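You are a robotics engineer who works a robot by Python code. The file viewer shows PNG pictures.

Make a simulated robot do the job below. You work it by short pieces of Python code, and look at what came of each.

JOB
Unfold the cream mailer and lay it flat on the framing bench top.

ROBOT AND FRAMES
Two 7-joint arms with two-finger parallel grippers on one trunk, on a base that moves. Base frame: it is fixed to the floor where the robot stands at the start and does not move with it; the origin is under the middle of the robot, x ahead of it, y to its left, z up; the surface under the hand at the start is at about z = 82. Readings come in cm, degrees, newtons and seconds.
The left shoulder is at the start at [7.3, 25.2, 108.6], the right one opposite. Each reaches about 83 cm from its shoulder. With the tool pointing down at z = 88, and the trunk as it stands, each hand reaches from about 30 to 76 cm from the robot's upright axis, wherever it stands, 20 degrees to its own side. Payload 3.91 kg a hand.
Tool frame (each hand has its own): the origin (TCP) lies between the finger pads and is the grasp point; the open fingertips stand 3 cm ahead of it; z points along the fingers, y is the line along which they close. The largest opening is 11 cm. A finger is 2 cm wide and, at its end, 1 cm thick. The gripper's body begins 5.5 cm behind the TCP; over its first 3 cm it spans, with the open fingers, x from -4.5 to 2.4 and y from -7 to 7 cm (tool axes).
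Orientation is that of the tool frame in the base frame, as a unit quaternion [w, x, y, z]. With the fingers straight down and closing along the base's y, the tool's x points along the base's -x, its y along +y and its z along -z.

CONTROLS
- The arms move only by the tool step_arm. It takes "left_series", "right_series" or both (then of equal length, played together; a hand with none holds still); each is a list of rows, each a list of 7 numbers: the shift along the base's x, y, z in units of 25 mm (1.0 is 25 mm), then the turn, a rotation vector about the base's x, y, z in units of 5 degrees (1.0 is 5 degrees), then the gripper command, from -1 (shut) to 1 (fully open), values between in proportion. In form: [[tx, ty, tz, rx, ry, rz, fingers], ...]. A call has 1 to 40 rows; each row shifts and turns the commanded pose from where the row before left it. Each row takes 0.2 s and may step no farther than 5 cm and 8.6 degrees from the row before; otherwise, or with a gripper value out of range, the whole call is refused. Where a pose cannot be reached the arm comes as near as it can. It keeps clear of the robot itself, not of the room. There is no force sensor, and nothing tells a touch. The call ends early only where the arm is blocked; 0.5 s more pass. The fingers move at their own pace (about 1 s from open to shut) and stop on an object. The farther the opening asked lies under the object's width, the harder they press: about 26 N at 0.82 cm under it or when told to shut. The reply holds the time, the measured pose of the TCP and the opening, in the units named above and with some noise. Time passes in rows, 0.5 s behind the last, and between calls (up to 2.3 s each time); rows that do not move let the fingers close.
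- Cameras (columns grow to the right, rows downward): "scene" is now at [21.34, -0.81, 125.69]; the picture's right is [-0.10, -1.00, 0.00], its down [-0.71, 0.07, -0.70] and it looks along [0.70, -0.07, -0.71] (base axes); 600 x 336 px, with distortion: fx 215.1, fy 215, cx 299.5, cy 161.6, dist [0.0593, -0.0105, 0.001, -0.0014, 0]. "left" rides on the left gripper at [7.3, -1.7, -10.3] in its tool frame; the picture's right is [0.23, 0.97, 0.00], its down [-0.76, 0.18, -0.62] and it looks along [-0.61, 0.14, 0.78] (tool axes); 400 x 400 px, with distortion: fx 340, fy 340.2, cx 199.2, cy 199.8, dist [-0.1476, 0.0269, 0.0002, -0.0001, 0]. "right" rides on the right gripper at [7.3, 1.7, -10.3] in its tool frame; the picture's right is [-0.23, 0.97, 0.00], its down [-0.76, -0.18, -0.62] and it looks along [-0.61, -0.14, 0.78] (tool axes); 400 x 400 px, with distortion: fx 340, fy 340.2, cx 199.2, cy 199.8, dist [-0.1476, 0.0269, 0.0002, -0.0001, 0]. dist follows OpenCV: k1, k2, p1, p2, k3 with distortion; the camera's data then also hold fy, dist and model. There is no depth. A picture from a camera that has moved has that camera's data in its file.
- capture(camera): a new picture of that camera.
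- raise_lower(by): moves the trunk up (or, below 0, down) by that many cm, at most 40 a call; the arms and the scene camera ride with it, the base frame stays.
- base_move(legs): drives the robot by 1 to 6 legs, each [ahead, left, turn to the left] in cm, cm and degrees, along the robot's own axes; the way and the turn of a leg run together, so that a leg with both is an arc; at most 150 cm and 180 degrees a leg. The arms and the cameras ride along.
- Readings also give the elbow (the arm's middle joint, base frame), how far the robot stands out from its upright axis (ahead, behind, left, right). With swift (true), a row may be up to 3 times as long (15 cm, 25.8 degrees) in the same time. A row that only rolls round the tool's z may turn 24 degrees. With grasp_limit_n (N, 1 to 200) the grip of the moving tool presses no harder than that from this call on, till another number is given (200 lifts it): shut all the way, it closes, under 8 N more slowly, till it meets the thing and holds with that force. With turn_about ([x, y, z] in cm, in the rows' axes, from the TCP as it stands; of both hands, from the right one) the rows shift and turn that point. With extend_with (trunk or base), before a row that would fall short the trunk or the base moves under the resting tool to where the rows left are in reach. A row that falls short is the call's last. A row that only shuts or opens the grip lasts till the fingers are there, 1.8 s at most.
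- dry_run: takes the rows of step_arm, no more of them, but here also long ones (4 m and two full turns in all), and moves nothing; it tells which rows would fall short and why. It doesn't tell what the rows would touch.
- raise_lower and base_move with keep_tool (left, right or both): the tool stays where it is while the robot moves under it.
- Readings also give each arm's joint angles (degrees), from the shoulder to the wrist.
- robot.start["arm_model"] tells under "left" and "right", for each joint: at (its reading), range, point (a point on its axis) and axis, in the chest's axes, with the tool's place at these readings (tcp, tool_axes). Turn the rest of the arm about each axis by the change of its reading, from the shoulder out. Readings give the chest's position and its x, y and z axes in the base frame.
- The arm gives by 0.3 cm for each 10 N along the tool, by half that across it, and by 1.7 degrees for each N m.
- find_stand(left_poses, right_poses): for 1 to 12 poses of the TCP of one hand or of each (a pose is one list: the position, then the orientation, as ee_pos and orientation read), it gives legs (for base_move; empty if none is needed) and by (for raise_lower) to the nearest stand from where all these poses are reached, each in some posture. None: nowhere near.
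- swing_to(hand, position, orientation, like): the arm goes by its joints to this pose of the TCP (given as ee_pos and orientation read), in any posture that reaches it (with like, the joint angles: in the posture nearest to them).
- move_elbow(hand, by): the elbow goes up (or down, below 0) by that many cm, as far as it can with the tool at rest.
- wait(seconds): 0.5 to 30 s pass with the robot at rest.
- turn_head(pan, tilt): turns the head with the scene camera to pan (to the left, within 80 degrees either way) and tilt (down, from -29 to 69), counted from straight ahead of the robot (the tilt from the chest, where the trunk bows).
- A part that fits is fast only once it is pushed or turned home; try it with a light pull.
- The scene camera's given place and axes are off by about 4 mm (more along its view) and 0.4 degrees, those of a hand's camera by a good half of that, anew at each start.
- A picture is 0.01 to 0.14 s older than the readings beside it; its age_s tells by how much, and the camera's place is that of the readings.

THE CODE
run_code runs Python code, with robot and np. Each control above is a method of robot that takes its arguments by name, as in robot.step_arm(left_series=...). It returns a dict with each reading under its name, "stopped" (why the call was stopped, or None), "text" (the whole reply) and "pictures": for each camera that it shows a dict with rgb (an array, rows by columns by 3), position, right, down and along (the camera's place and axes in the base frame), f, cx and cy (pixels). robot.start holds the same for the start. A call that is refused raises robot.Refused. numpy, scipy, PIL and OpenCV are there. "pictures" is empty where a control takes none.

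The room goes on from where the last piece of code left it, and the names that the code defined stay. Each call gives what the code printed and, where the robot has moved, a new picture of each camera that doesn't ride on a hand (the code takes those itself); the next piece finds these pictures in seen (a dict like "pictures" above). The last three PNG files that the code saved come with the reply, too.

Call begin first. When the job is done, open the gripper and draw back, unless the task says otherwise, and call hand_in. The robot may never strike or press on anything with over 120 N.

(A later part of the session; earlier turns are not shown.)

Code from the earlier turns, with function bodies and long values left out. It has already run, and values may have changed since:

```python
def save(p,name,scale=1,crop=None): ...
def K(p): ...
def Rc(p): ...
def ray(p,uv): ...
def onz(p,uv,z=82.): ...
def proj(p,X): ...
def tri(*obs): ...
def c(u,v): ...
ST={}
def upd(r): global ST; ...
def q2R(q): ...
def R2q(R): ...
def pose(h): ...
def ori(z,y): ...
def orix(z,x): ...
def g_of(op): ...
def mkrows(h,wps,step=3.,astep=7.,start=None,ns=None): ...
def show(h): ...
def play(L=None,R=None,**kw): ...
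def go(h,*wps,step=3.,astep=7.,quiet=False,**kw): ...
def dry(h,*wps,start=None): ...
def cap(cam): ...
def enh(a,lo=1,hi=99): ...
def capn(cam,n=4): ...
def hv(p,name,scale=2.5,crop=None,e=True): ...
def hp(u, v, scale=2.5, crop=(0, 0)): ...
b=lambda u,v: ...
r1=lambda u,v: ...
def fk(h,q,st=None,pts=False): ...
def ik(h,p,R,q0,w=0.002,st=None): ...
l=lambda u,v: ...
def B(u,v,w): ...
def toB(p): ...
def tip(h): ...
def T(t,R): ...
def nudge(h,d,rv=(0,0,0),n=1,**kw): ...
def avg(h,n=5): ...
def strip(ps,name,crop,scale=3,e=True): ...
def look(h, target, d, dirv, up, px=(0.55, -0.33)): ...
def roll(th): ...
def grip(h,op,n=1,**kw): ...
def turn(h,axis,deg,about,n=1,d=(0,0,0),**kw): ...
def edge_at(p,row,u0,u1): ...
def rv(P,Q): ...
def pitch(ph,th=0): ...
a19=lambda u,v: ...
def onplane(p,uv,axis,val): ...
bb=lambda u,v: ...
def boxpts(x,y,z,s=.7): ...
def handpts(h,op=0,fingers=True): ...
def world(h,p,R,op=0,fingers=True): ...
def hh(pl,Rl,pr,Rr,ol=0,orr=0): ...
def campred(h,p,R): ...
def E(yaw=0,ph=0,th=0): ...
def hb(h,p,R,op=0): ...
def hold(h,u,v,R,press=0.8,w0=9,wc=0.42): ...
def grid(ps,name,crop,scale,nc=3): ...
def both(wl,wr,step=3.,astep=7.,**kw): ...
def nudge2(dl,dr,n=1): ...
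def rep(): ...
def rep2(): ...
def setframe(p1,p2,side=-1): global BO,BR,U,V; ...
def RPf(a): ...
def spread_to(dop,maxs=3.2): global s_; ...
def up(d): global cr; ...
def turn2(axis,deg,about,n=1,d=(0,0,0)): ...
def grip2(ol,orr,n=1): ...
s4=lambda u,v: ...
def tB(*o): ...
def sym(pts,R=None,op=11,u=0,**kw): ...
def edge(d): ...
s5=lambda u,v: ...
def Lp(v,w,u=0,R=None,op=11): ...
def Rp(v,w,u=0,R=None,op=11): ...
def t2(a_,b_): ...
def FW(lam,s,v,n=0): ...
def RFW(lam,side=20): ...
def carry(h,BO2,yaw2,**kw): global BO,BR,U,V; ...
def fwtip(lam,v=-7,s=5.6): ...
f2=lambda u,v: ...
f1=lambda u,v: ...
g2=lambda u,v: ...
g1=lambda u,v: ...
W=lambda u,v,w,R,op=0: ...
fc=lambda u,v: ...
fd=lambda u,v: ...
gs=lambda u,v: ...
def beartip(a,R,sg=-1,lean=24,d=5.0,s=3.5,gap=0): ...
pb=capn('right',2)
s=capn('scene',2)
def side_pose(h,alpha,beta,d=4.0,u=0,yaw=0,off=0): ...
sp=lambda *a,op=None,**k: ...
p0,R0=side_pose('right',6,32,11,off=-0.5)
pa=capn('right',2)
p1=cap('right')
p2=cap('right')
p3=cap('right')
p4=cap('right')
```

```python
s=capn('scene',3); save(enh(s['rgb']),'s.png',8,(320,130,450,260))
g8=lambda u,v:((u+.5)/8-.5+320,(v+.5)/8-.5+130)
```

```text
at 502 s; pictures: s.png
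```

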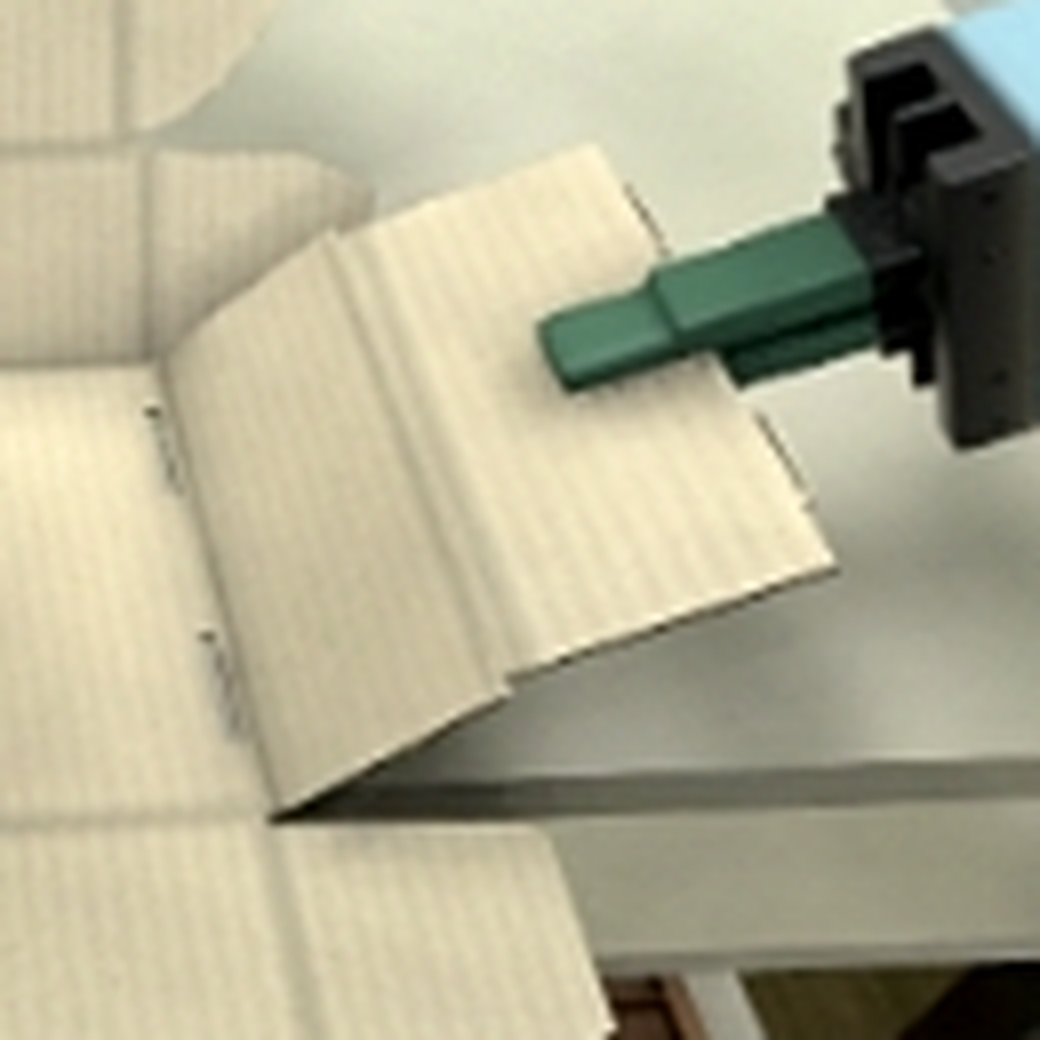

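```python
def sideang(p,H,Rl,Rp,Ed,sg,du):
    h=onplane(p,H,2,0.2); r=onplane(p,Rl,0,h[0]); r2=onplane(p,Rp,0,h[0]+du); e=onplane(p,Ed,0,h[0]+du)
    a=np.degrees(np.arctan2(r[2]-h[2],sg*(r[1]-h[1]))); b=np.degrees(np.arctan2(e[2]-r2[2],sg*(e[1]-r2[1])))
    print('hinge',h,'wall %.1f (len %.1f) panel %.1f (len %.1f)'%(a,np.linalg.norm(r-h),b,np.linalg.norm(e-r2)),r,e)
sideang(s,g8(282,810),g8(512,690),g8(508,678),g8(836,566),-1,0.3)
sideang(s,g8(165,360),g8(332,231),g8(340,237),g8(592,143),-1,-0.3)
```

```text
hinge [ -8.75 -12.61   0.2 ] wall 49.9 (len 7.3) panel 33.4 (len 7.7) [ -8.75 -17.31   5.77] [ -8.45 -23.71  10.05]
hinge [  7.29 -12.78   0.2 ] wall 52.0 (len 7.3) panel 26.9 (len 7.6) [  7.29 -17.26   5.93] [  6.99 -24.24   9.41]
at 502 s; pictures: none, as the robot has not moved
```

```python
go('right',sp('right',54,19,3.5),step=0.6,astep=3,quiet=True)
robot.wait(seconds=1.5)
s1=capn('scene',2)
go('right',sp('right',42,35,3.5),step=0.8,astep=4,quiet=True)
grip('right',4)
go('right',sp('right',42,38,11),step=2,quiet=True)
s2=capn('scene',3); pa=capn('right',2)
save(enh(np.concatenate([s1['rgb'][130:260,320:450],s2['rgb'][130:260,320:450]],1)),'s.png',6); hv(pa,'r.png',2)
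```

```text
at 508 s; pictures: scene, s.png, r.png
```

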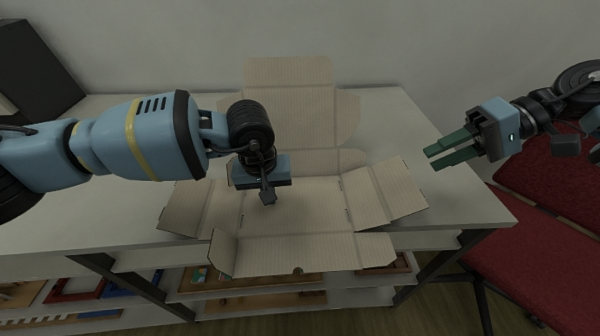

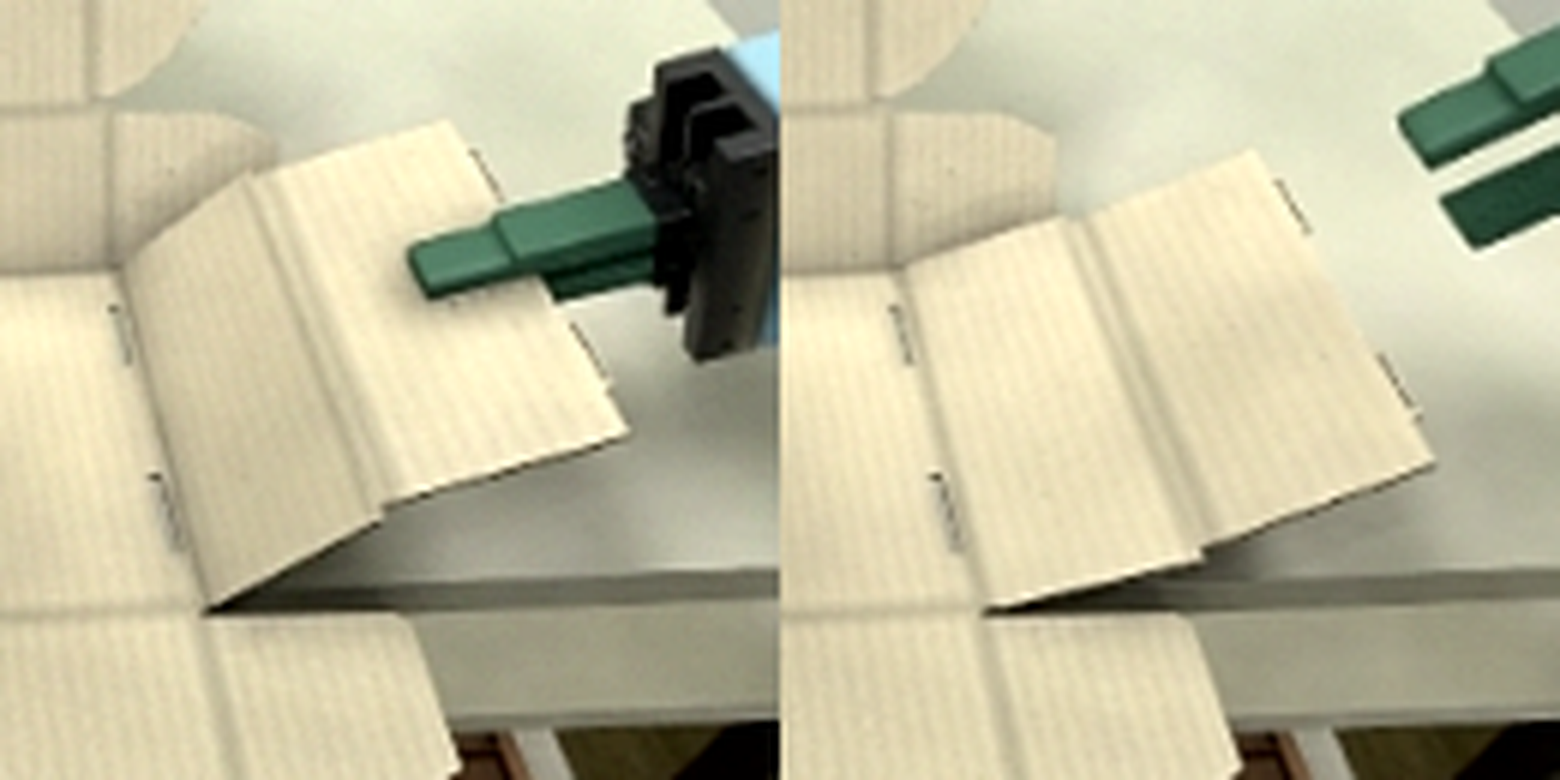

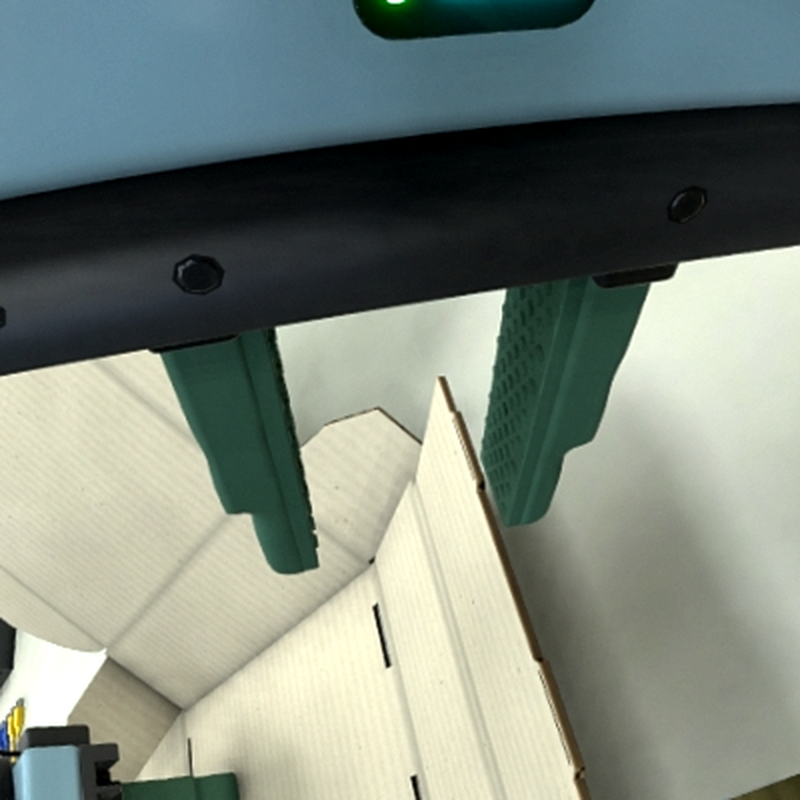

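```python
ga=lambda u,v:((u+.5)/6-.5+320,(v+.5)/6-.5+130); gb=lambda u,v:ga(u-780,v)
sideang(s1,ga(212,607),ga(381,514),ga(380,505),ga(629,431),-1,0.3)
sideang(s1,ga(123,268),ga(247,171),ga(254,176),ga(447,119),-1,-0.3)
sideang(s2,gb(993,607),gb(1200,558),gb(1199,548),gb(1436,462),-1,0.3)
sideang(s2,gb(904,268),gb(1060,215),gb(1067,220),gb(1255,150),-1,-0.3)
```

```text
hinge [ -8.74 -12.63   0.2 ] wall 51.9 (len 7.3) panel 28.5 (len 7.6) [ -8.74 -17.16   5.97] [ -8.44 -23.94   9.66]
hinge [  7.4  -12.77   0.2 ] wall 52.4 (len 7.3) panel 20.6 (len 7.7) [  7.4  -17.2    5.95] [  7.1  -24.63   8.65]
hinge [ -8.74 -12.65   0.2 ] wall 22.3 (len 7.2) panel 37.6 (len 7.8) [ -8.74 -19.3    2.93] [ -8.44 -25.52   7.81]
hinge [  7.38 -12.79   0.2 ] wall 24.9 (len 7.0) panel 28.0 (len 7.9) [  7.38 -19.18   3.17] [  7.08 -26.33   6.84]
at 508 s; pictures: none, as the robot has not moved
```

```python
h2=lambda u,v:hp(u,v,2)
h=onplane(pa,h2(377,566),0,7.85); r=onplane(pa,h2(414,481),0,7.85); e=onplane(pa,h2(440,377),0,7.5)
print(h,r,e); print(np.degrees(np.arctan2(r[2]-h[2],-(r[1]-h[1]))),np.degrees(np.arctan2(e[2]-r[2],-(e[1]-r[1]))))
print(tB((pa,h2(440,377)),(s2,gb(1255,150))),tB((pa,h2(414,481)),(s2,gb(1063,217))))
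hv(pa,'r.png',6,(150,160,290,340))
```

```text
[  7.85 -11.6   -0.6 ] [  7.85 -18.89   2.73] [  7.5  -25.     6.57]
24.5473081025931 32.18966898467431
(array([  6.4, -25.8,   7.6]), [0.06, 0.06]) (array([  7.42, -19.32,   3.13]), [0.09, 0.09])
at 508 s; pictures: r.png
```

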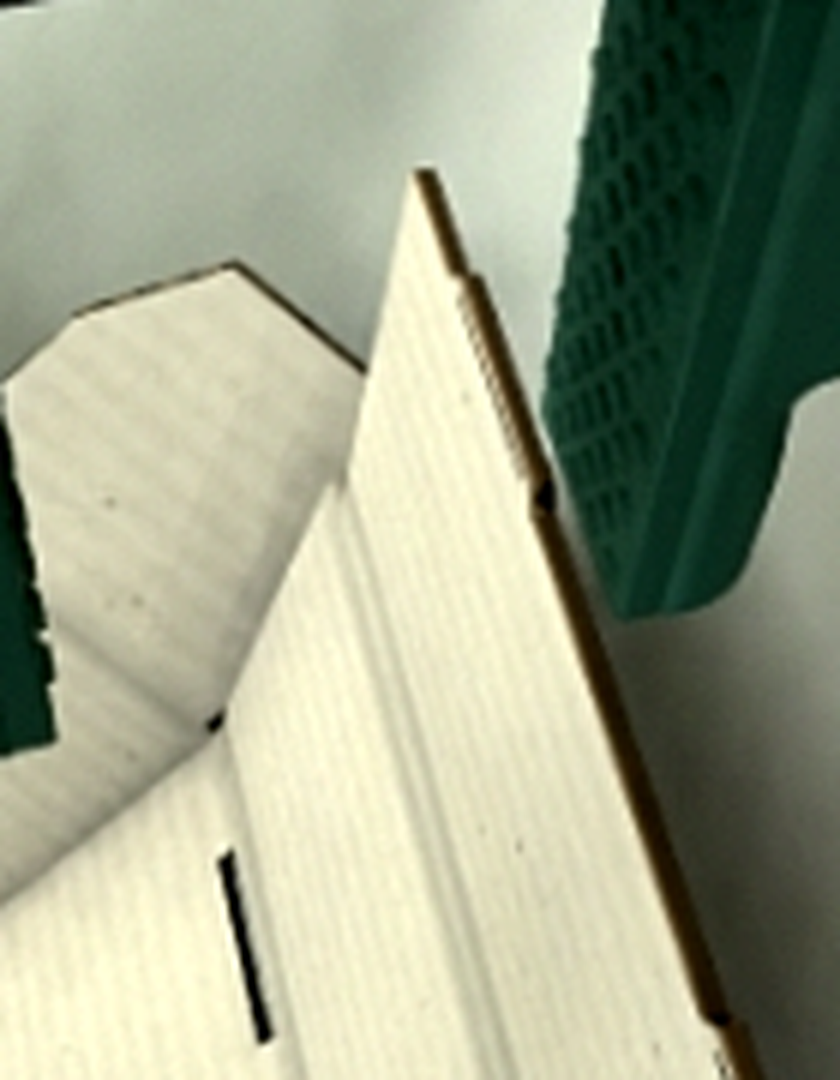

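```python
for al,be in [(50,22),(62,12)]:
    p,R=side_pose('right',al,be,3.5); P=world('right',p,R,1); print(al,be,'minz',(P[:,2].min()-82).round(1))
dry('right',sp('right',24,34,9),sp('right',24,34,3.3),sp('right',50,24,3.3),sp('right',63,13,3.3))
go('right',sp('right',24,34,9.5,op=3),sp('right',24,34,3.3,op=3),step=1.5,quiet=True)
grip('right',0.42)
go('right',sp('right',38,30,3.3),sp('right',50,24,3.3),sp('right',57,18,3.3),sp('right',63,13,3.3),step=0.8,astep=3)
robot.wait(seconds=3)
s1=capn('scene',2)
go('right',sp('right',52,28,3.3),sp('right',42,38,3.3),step=0.8,astep=4,quiet=True)
grip('right',4.5)
go('right',sp('right',36,38,11),step=2,quiet=True)
s2=capn('scene',3); pa=capn('right',2)
save(enh(np.concatenate([s1['rgb'][130:260,320:450],s2['rgb'][130:260,320:450]],1)),'s.png',6); hv(pa,'r.png',2)
```

```text
50 22 minz 4.1
62 12 minz 2.6
every row is in reach
right p [ 53.13 -21.04  90.43] z [-0.06  0.97 -0.22] y [-0.02  0.22  0.97] open 0.44 j [77.6, 51.2, -48.2, 85.7, -40.6, 70.9, -172.3] elb [25.07, -49.63, 94.4]
at 519 s; pictures: scene, s.png, r.png
```

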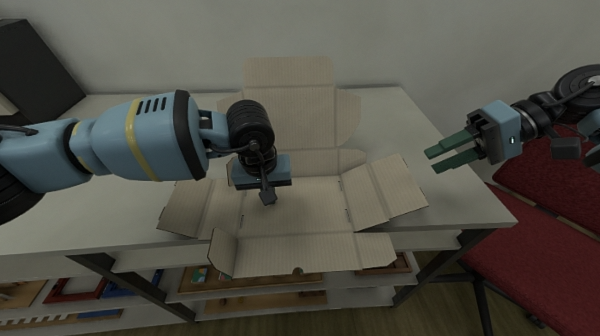

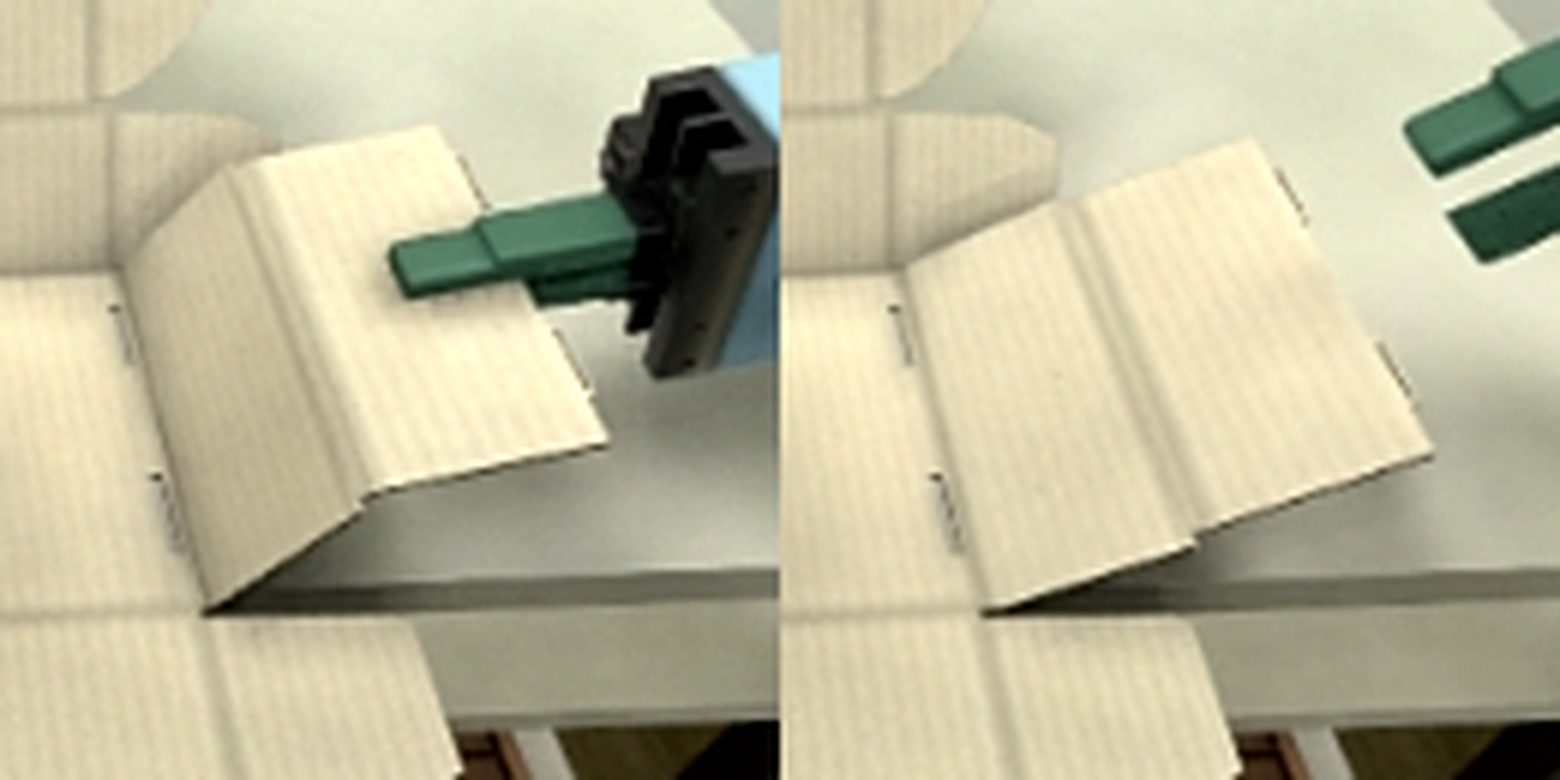

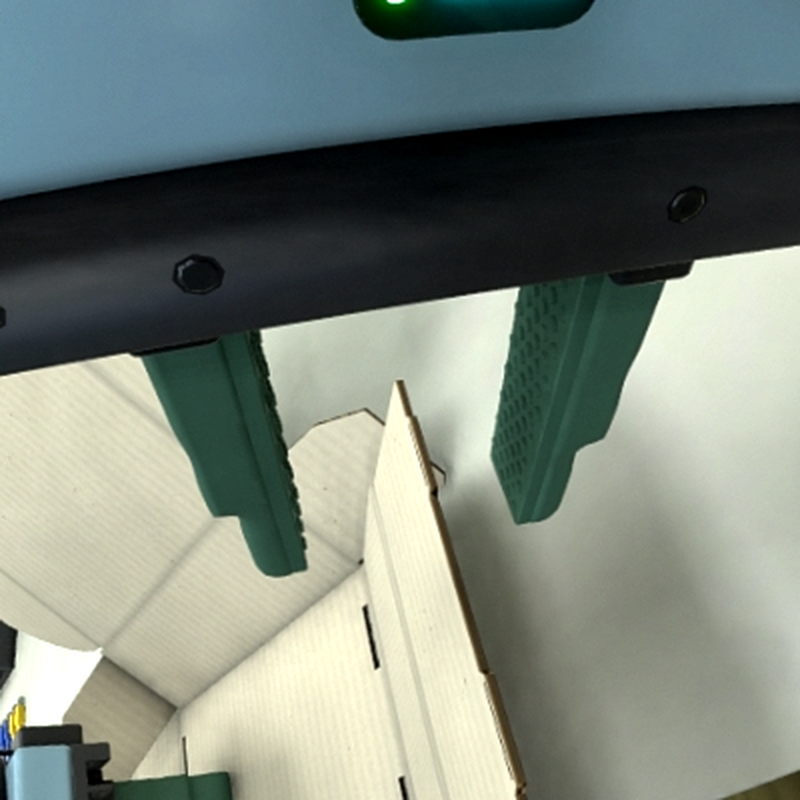

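```python
sideang(s1,ga(212,607),ga(362,506),ga(361,498),ga(609,438),-1,0.3)
sideang(s1,ga(123,268),ga(232,163),ga(240,167),ga(434,125),-1,-0.3)
sideang(s2,gb(993,607),gb(1197,543),gb(1195,533),gb(1435,454),-1,0.3)
sideang(s2,gb(904,268),gb(1056,201),gb(1062,206),gb(1251,138),-1,-0.3)
hv(pa,'r.png',6,(150,160,290,340))
```

```text
hinge [ -8.74 -12.61   0.2 ] wall 59.3 (len 7.3) panel 21.9 (len 7.5) [ -8.74 -16.35   6.51] [ -8.44 -23.41   9.3 ]
hinge [  7.36 -12.74   0.2 ] wall 59.4 (len 7.3) panel 13.9 (len 7.7) [  7.36 -16.44   6.45] [  7.06 -24.15   8.34]
hinge [ -8.74 -12.66   0.2 ] wall 31.1 (len 7.3) panel 33.3 (len 7.6) [ -8.74 -18.91   3.97] [ -8.44 -25.31   8.29]
hinge [  7.39 -12.8    0.2 ] wall 32.7 (len 7.2) panel 26.6 (len 7.8) [  7.39 -18.83   4.06] [  7.09 -25.96   7.54]
at 519 s; pictures: r.png
```

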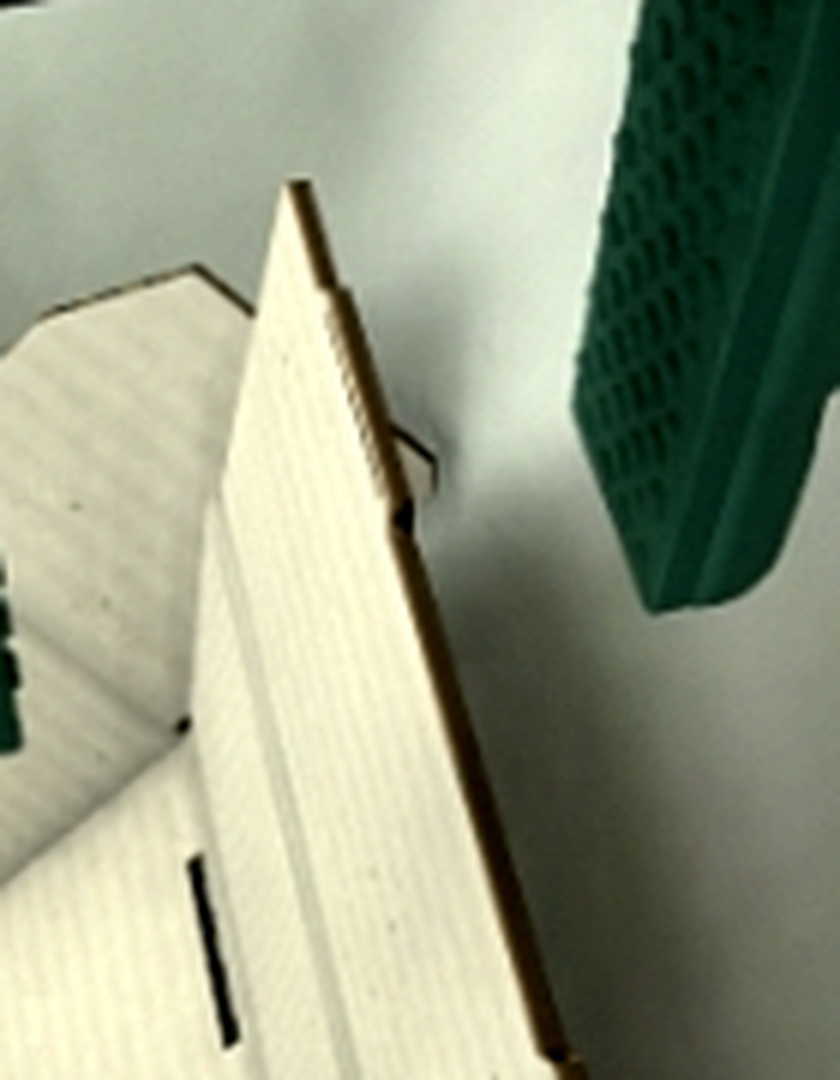

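```python
Rp_=E(0,3,3)
p,R=pose('right')
go('right',(p+[0,0,6],R,0),W(0,-17,12,Rp_),W(0,-16.5,5.5,Rp_),quiet=True)
go('right',W(0,-17.3,3,Rp_),W(0,-17.9,1.0,Rp_),step=1,quiet=True)
t0=toB(tip('right')); nudge('right',[0,0,0.36-0.45-t0[2]],n=3); print(toB(tip('right')))
robot.wait(seconds=10); p1=cap('right')
go('right',W(0,-17.9,6,Rp_),W(-3,-20,9,E(0,25,30)),quiet=True)
robot.wait(seconds=2)
s2=capn('scene',3); pa=capn('right',2)
save(enh(s2['rgb'][130:260,320:450]),'s.png',8); strip([p1,pa],'r.png',(0,100,400,400),2)
```

```text
[  0.07 -18.1    0.37]
at 538 s; pictures: scene, s.png, r.png
```

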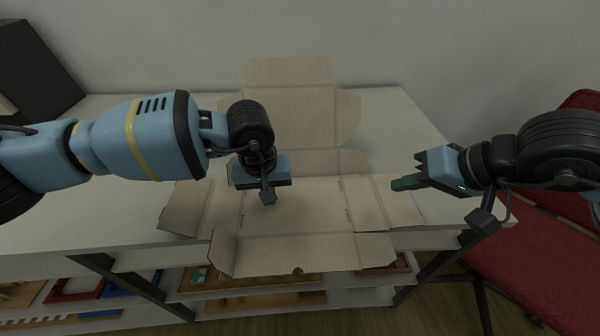

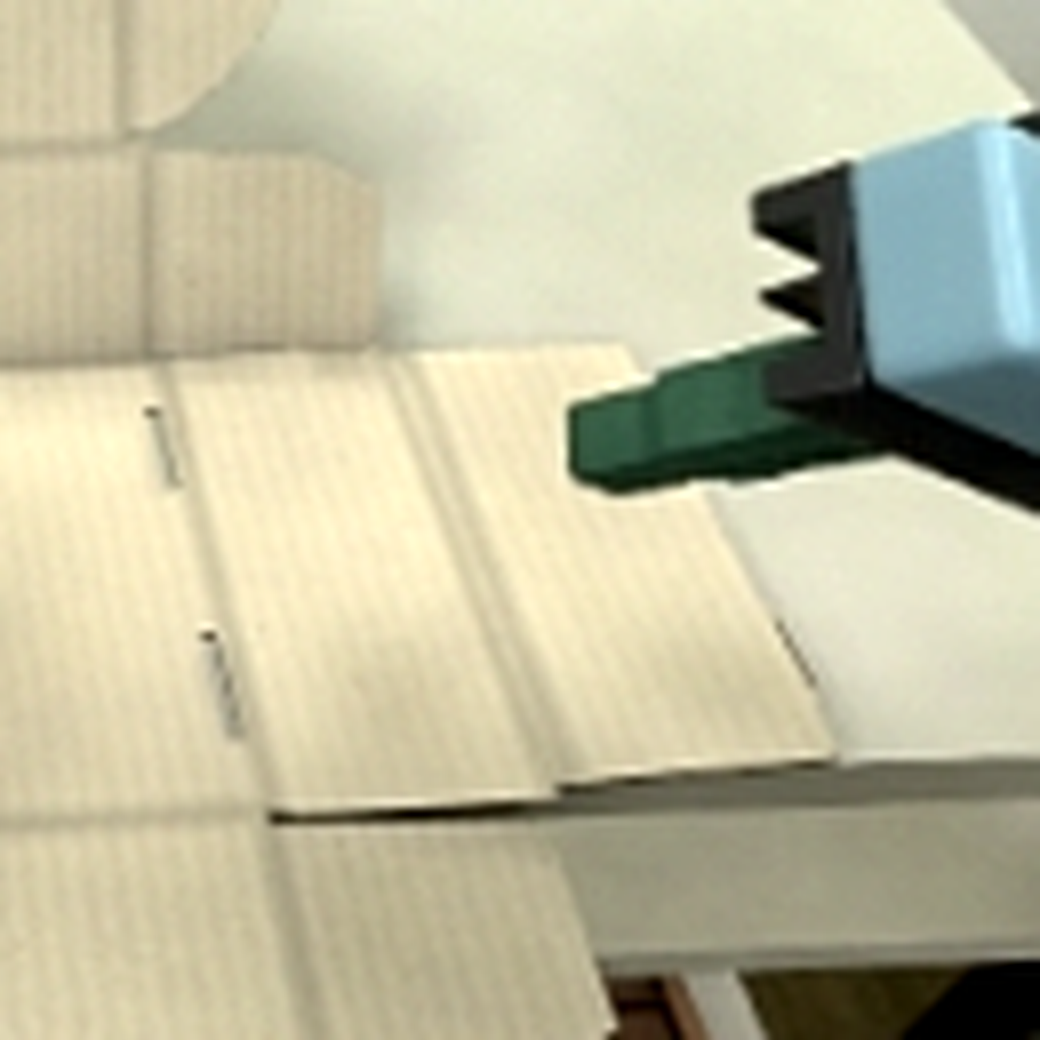

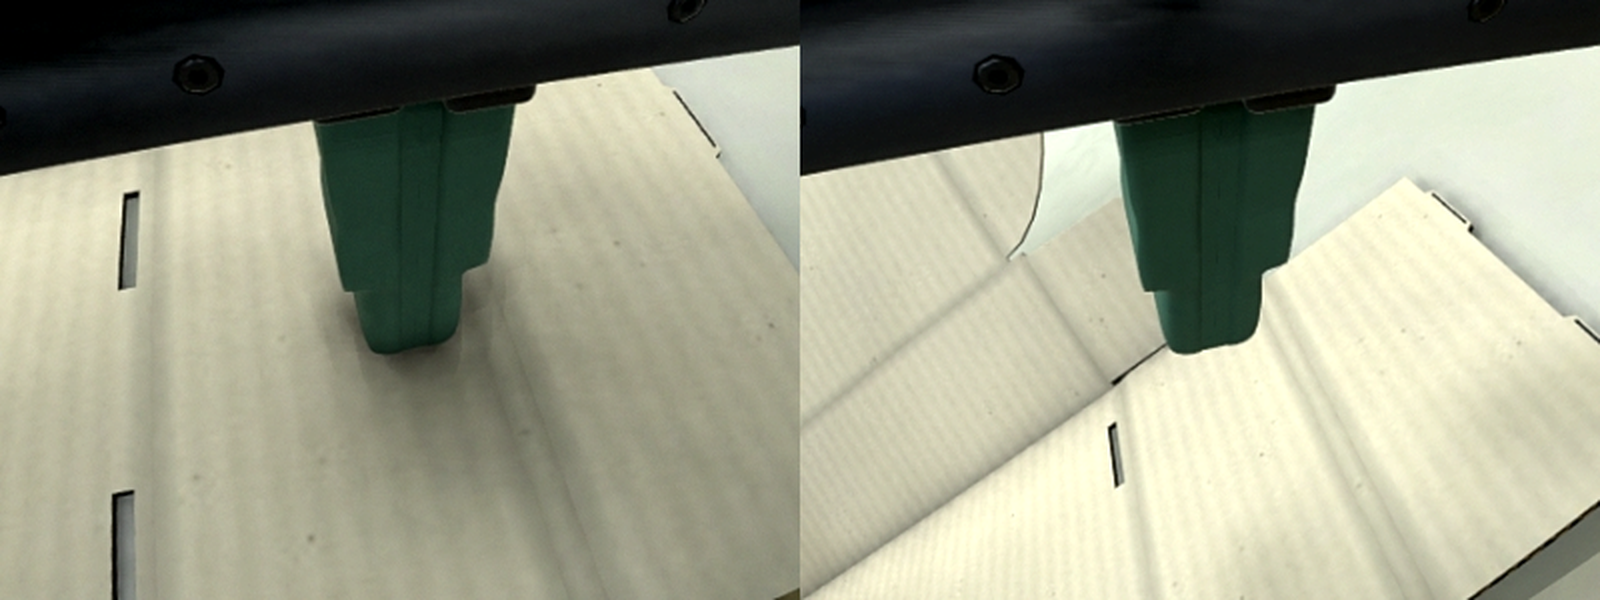

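```python
sideang(s2,g8(282,810),g8(556,794),g8(555,784),g8(835,752),-1,0.3)
sideang(s2,g8(165,360),g8(384,349),g8(390,354),g8(625,344),-1,-0.3)
print(tB((p1,f1(652,70)),(pa,f2(1406,177))), tB((p1,f1(718,155)),(pa,f2(1471,229))), tB((pa,f2(1406,177)),(s2,g8(625,344))))
```

```text
hinge [ -8.76 -12.59   0.2 ] wall 0.5 (len 7.4) panel 8.0 (len 7.2) [ -8.76 -19.97   0.27] [ -8.46 -27.24   1.24]
hinge [  7.26 -12.76   0.2 ] wall 0.0 (len 7.4) panel -0.5 (len 7.9) [  7.26 -20.16   0.21] [  6.96 -28.2    0.21]
(array([  5.52, -26.76,   1.29]), [0.36, 0.36]) (array([  2.32, -27.19,   0.52]), [0.11, 0.11]) (array([  5.24, -26.83,   2.06]), [0.13, 0.13])
at 538 s; pictures: none, as the robot has not moved
```

```python
Rl_=E(0,0,-8); Rh=E(0,3,3)
nudge('left',[0,0,3],n=3)
go('left',W(-2,10,12,Rl_),W(-9,14,12,Rl_),quiet=True)
s=capn('scene',2); save(enh(s['rgb']),'s.png',4,(140,40,440,290))
go('right',W(0.9,-8,9,Rh),quiet=True)
hold('right',0.9,-5.7,Rh,press=0.45,w0=6,wc=0.36)
pa=capn('left',2); go('left',W(-11.2,9,9,Rl_),quiet=True); pb=capn('left',2)
strip([pa,pb],'l.png',(0,100,400,400),2)
print(hh(*pose('left'),*pose('right')))
```

```text
hold right [ 1.16 -5.71  0.36]
5.5
at 546 s; pictures: scene, s.png, l.png
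```

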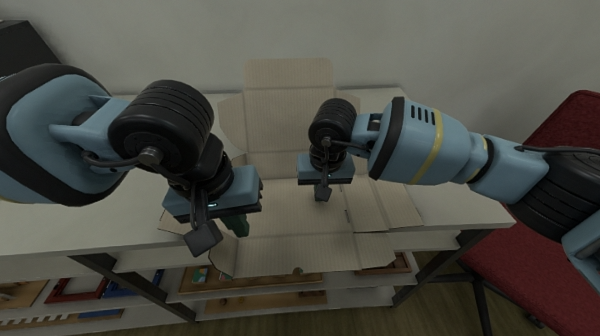

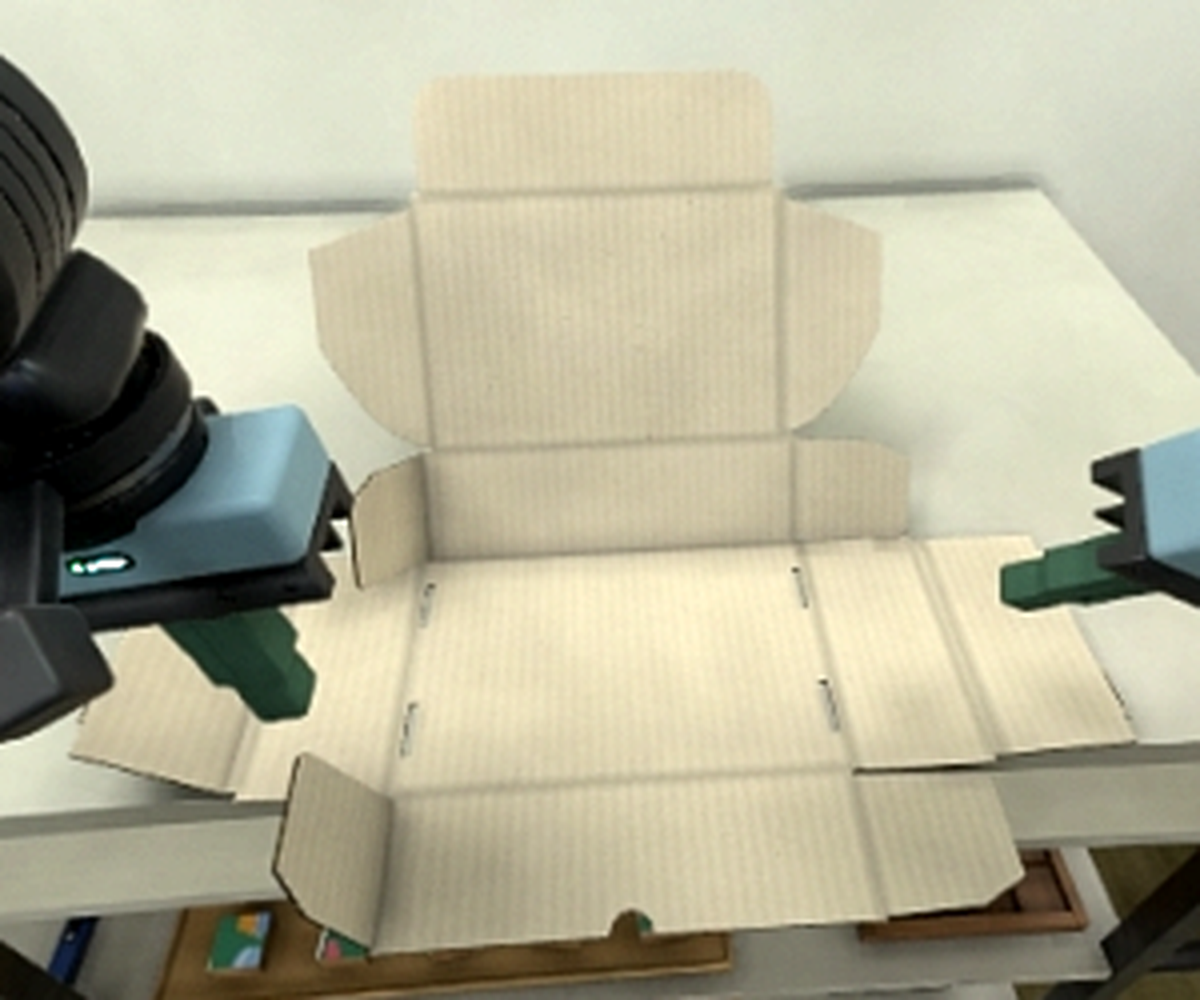

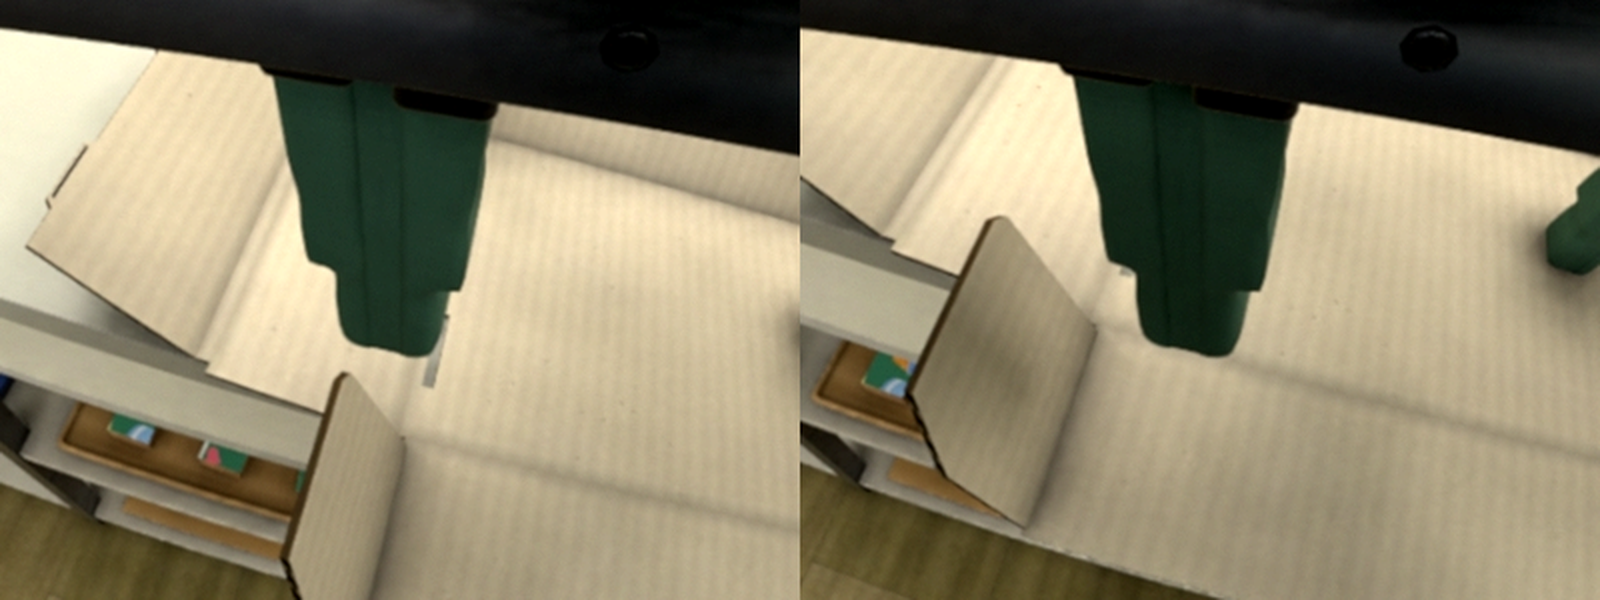

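```python
print('ear top',tB((pa,f1(345,374)),(pb,f2(1002,216))),'root',tB((pa,f1(405,437)),(pb,f2(1096,325))),'panel corner',onplane(pa,f1(27,246),0,-7.6),'roll',onplane(pa,f1(207,372),0,-7.85))
wps=[W(-11.2,11.3,4.4,Rl_),W(-11.2,14.8,3.4,Rl_),W(-11.2,16.3,1.7,Rl_),W(-11.2,17.1,0.1,Rl_),W(-11.2,17.3,-1.2,Rl_)]
dry('left',*wps)
go('left',wps[0],step=2,quiet=True); p1=cap('left')
go('left',*wps[1:],step=1.0,quiet=True); print(toB(tip('left')))
robot.wait(seconds=1.5)
p2=cap('left')
go('left',W(-11.2,17.3,4,Rl_),quiet=True); pc=capn('left',2)
go('left',W(-11.2,12,8,Rl_),quiet=True); pd=capn('left',2)
grid([p1,p2,pc,pd],'l.png',(0,100,400,400),2,2)
```

```text
ear top (array([-9.09, 14.83,  7.27]), [0.05, 0.05]) root (array([-8.22, 12.39,  0.65]), [0.0, 0.0]) panel corner [-7.6  25.96  6.2 ] roll [-7.85 20.2   0.57]
every row is in reach
[-11.35  17.39  -1.1 ]
at 553 s; pictures: scene, l.png
```

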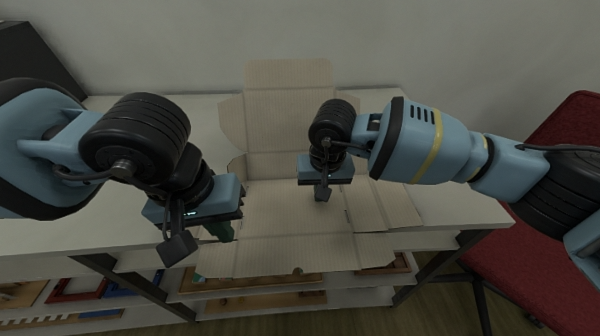

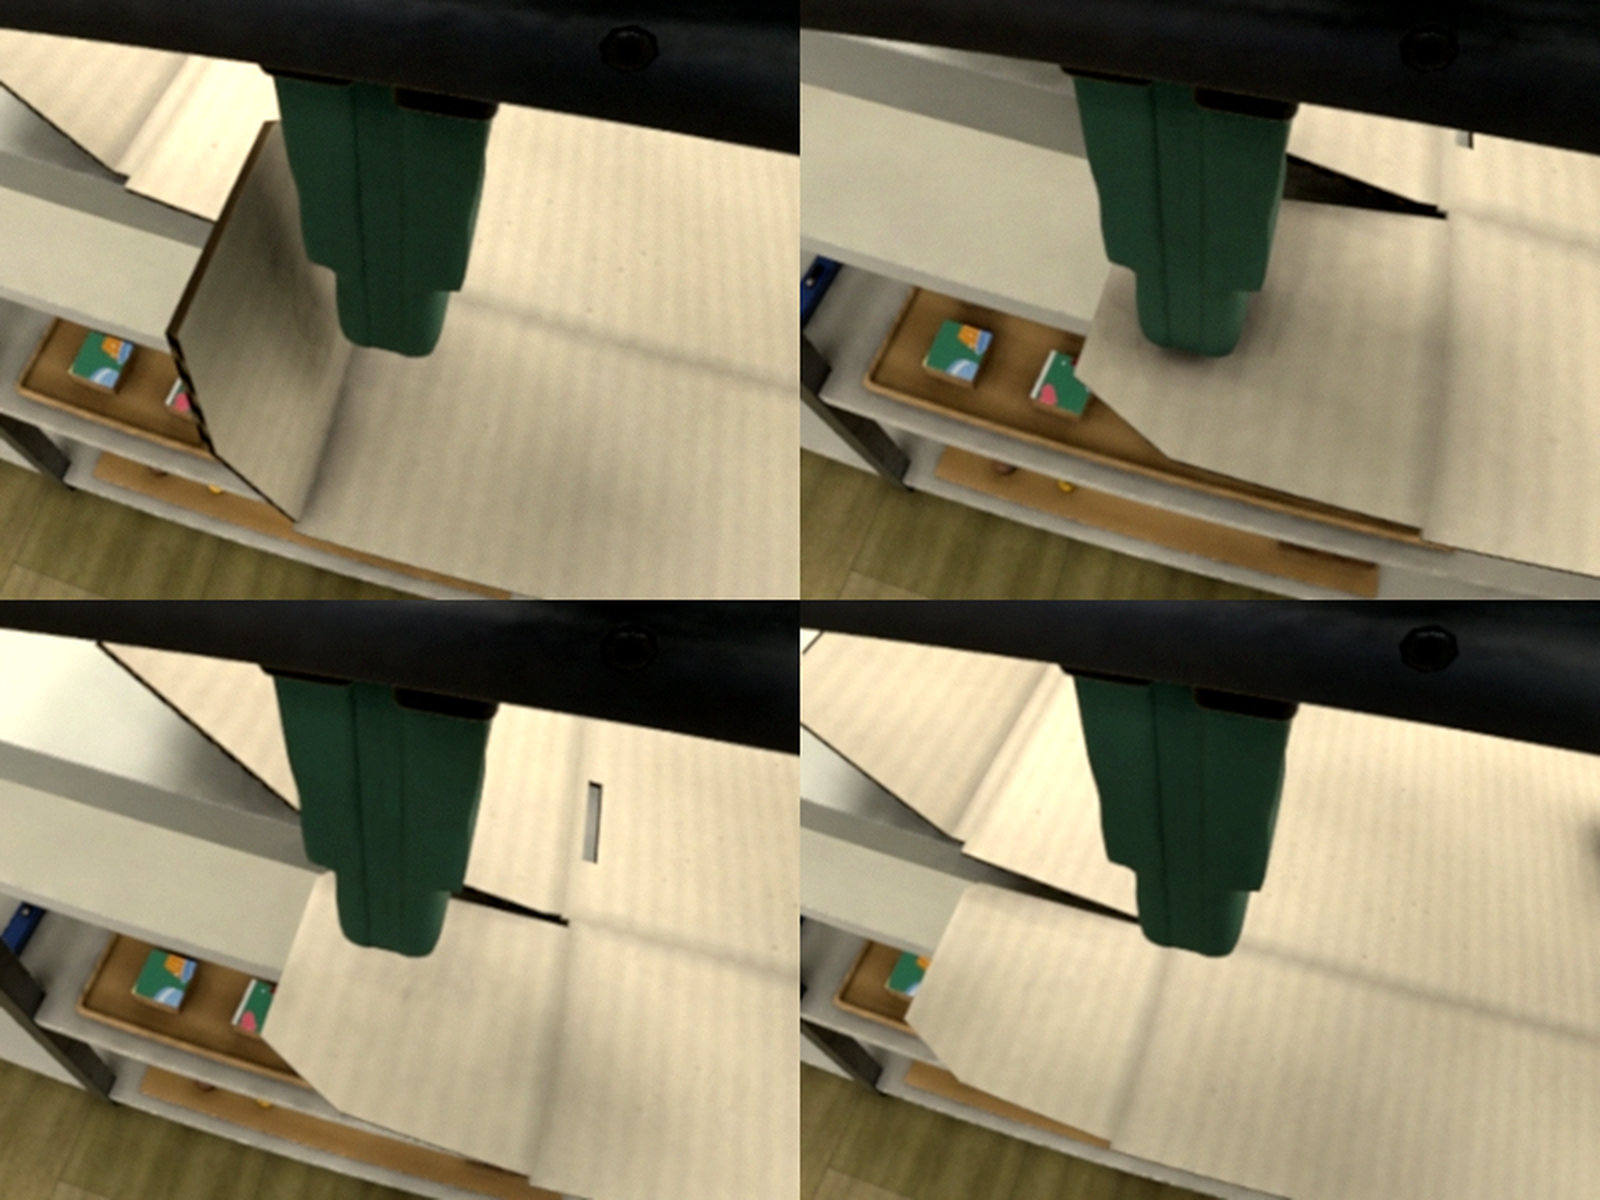

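```python
print('ear chamfer outer',tB((pc,fc(263,1037)),(pd,fd(906,1017))))
print('ear chamfer inner',tB((pc,fc(337,1110)),(pd,fd(957,1078))))
print('ear root far',tB((pc,fc(529,1177)),(pd,fd(1111,1141))))
print('ear outer near',tB((pc,fc(316,878)),(pd,fd(964,887))))
Rbl=E(0,30,-5)
w1=W(-4,14,12,Rbl); w2=W(0,11,9,Rbl)
pr_,Rr_=pose('right')
for w in (w1,w2,W(4,11,4.5,Rbl)): print(hh(w[0],w[1],pr_,Rr_))
go('left',W(-4,21,12,Rbl),quiet=True); pa=capn('left',2)
go('left',W(-2,12,9.5,Rbl),quiet=True); pb=capn('left',2)
strip([pa,pb],'l.png',(0,100,400,400),2)
```

```text
ear chamfer outer (array([-13.64,  19.48,   0.57]), [0.1, 0.1])
ear chamfer inner (array([-14.86,  17.24,   0.71]), [0.08, 0.08])
ear root far (array([-15.19,  12.45,   0.41]), [0.06, 0.06])
ear outer near (array([-8.97, 19.59,  0.67]), [0.12, 0.12])
9.7
4.8
3.8
at 556 s; pictures: scene, l.png
```

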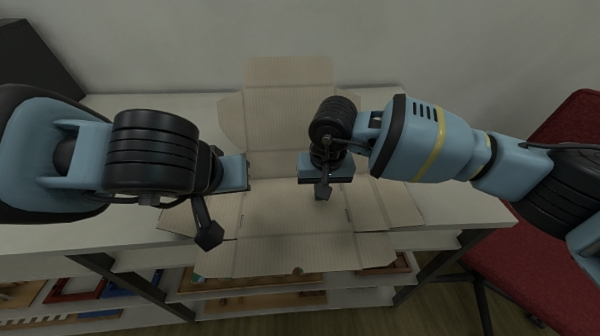

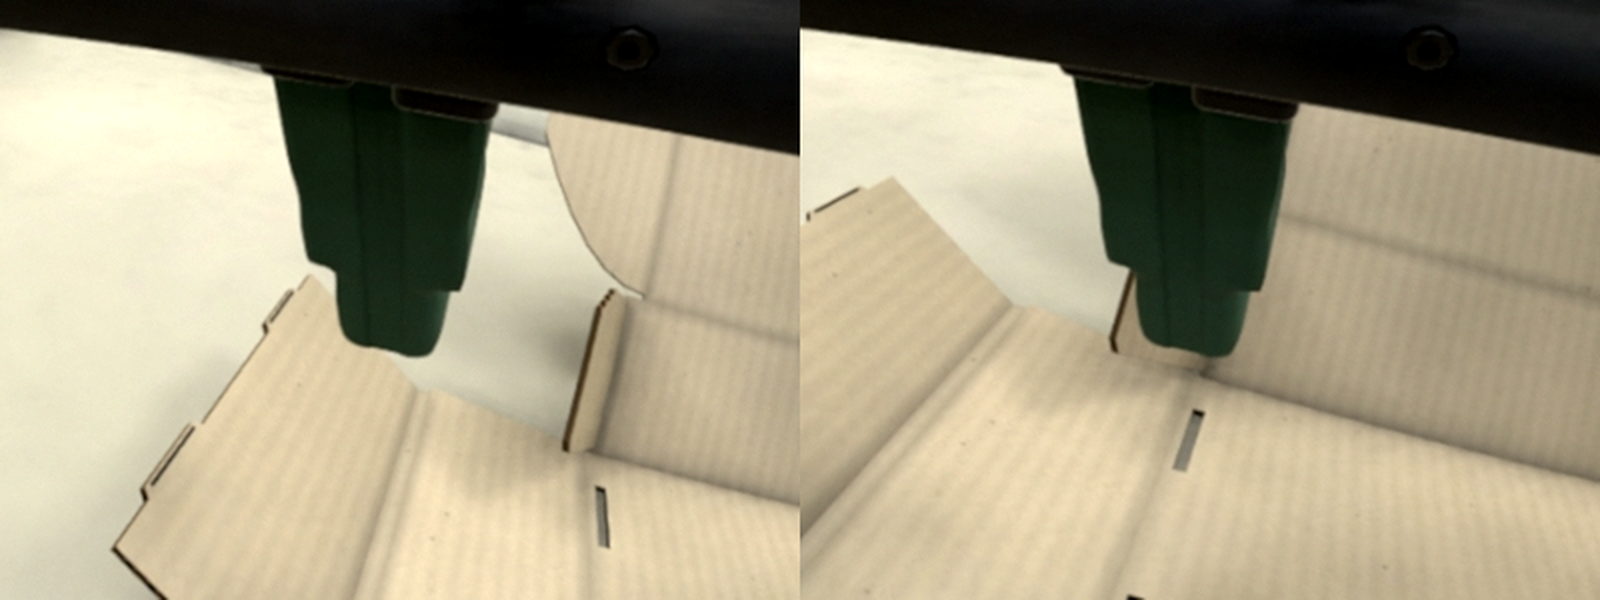

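```python
print('ear low outer',tB((pa,f1(568,450)),(pb,f2(1116,351))),'panel corner',tB((pa,f1(311,274)),(pb,f2(892,177))),'roll',tB((pa,f1(427,389)),(pb,f2(1024,304))),'slot',tB((pa,f1(601,487)),(pb,f2(1199,410))))
bt=lambda a,**k: W(*(beartip(a,Rbl,sg=1,lean=28,**k)+[0,0.15,0]),Rbl)
go('left',W(0.5,11,8.5,Rbl),bt(68,gap=1.5),step=2,quiet=True); p1=cap('left')
go('left',*[bt(a) for a in (60,45,30,15,0)],step=1.0,quiet=True); p2=cap('left'); print(toB(tip('left')))
go('left',*[bt(a) for a in (-7,-14)],step=0.7,quiet=True); p3=cap('left'); print(toB(tip('left')))
robot.wait(seconds=1.5)
go('left',bt(25),step=1.5,quiet=True); 
go('left',W(-2,20,10,Rbl),step=2,quiet=True); p4=capn('left',2)
grid([p1,p2,p3,p4],'l.png',(0,100,400,400),2,2)
s=capn('scene',2); save(enh(s['rgb']),'s.png',4,(140,40,440,290))
```

```text
ear low outer (array([ 2.14, 14.63,  4.62]), [0.04, 0.04]) panel corner (array([ 6.96, 25.82,  5.84]), [0.03, 0.03]) roll (array([ 7.44, 19.92,  1.53]), [0.01, 0.01]) slot (array([ 5.28, 11.85,  0.68]), [0.01, 0.01])
[ 8.93 17.06  3.47]
[ 9.86 17.05  3.  ]
at 565 s; pictures: scene, l.png, s.png
```

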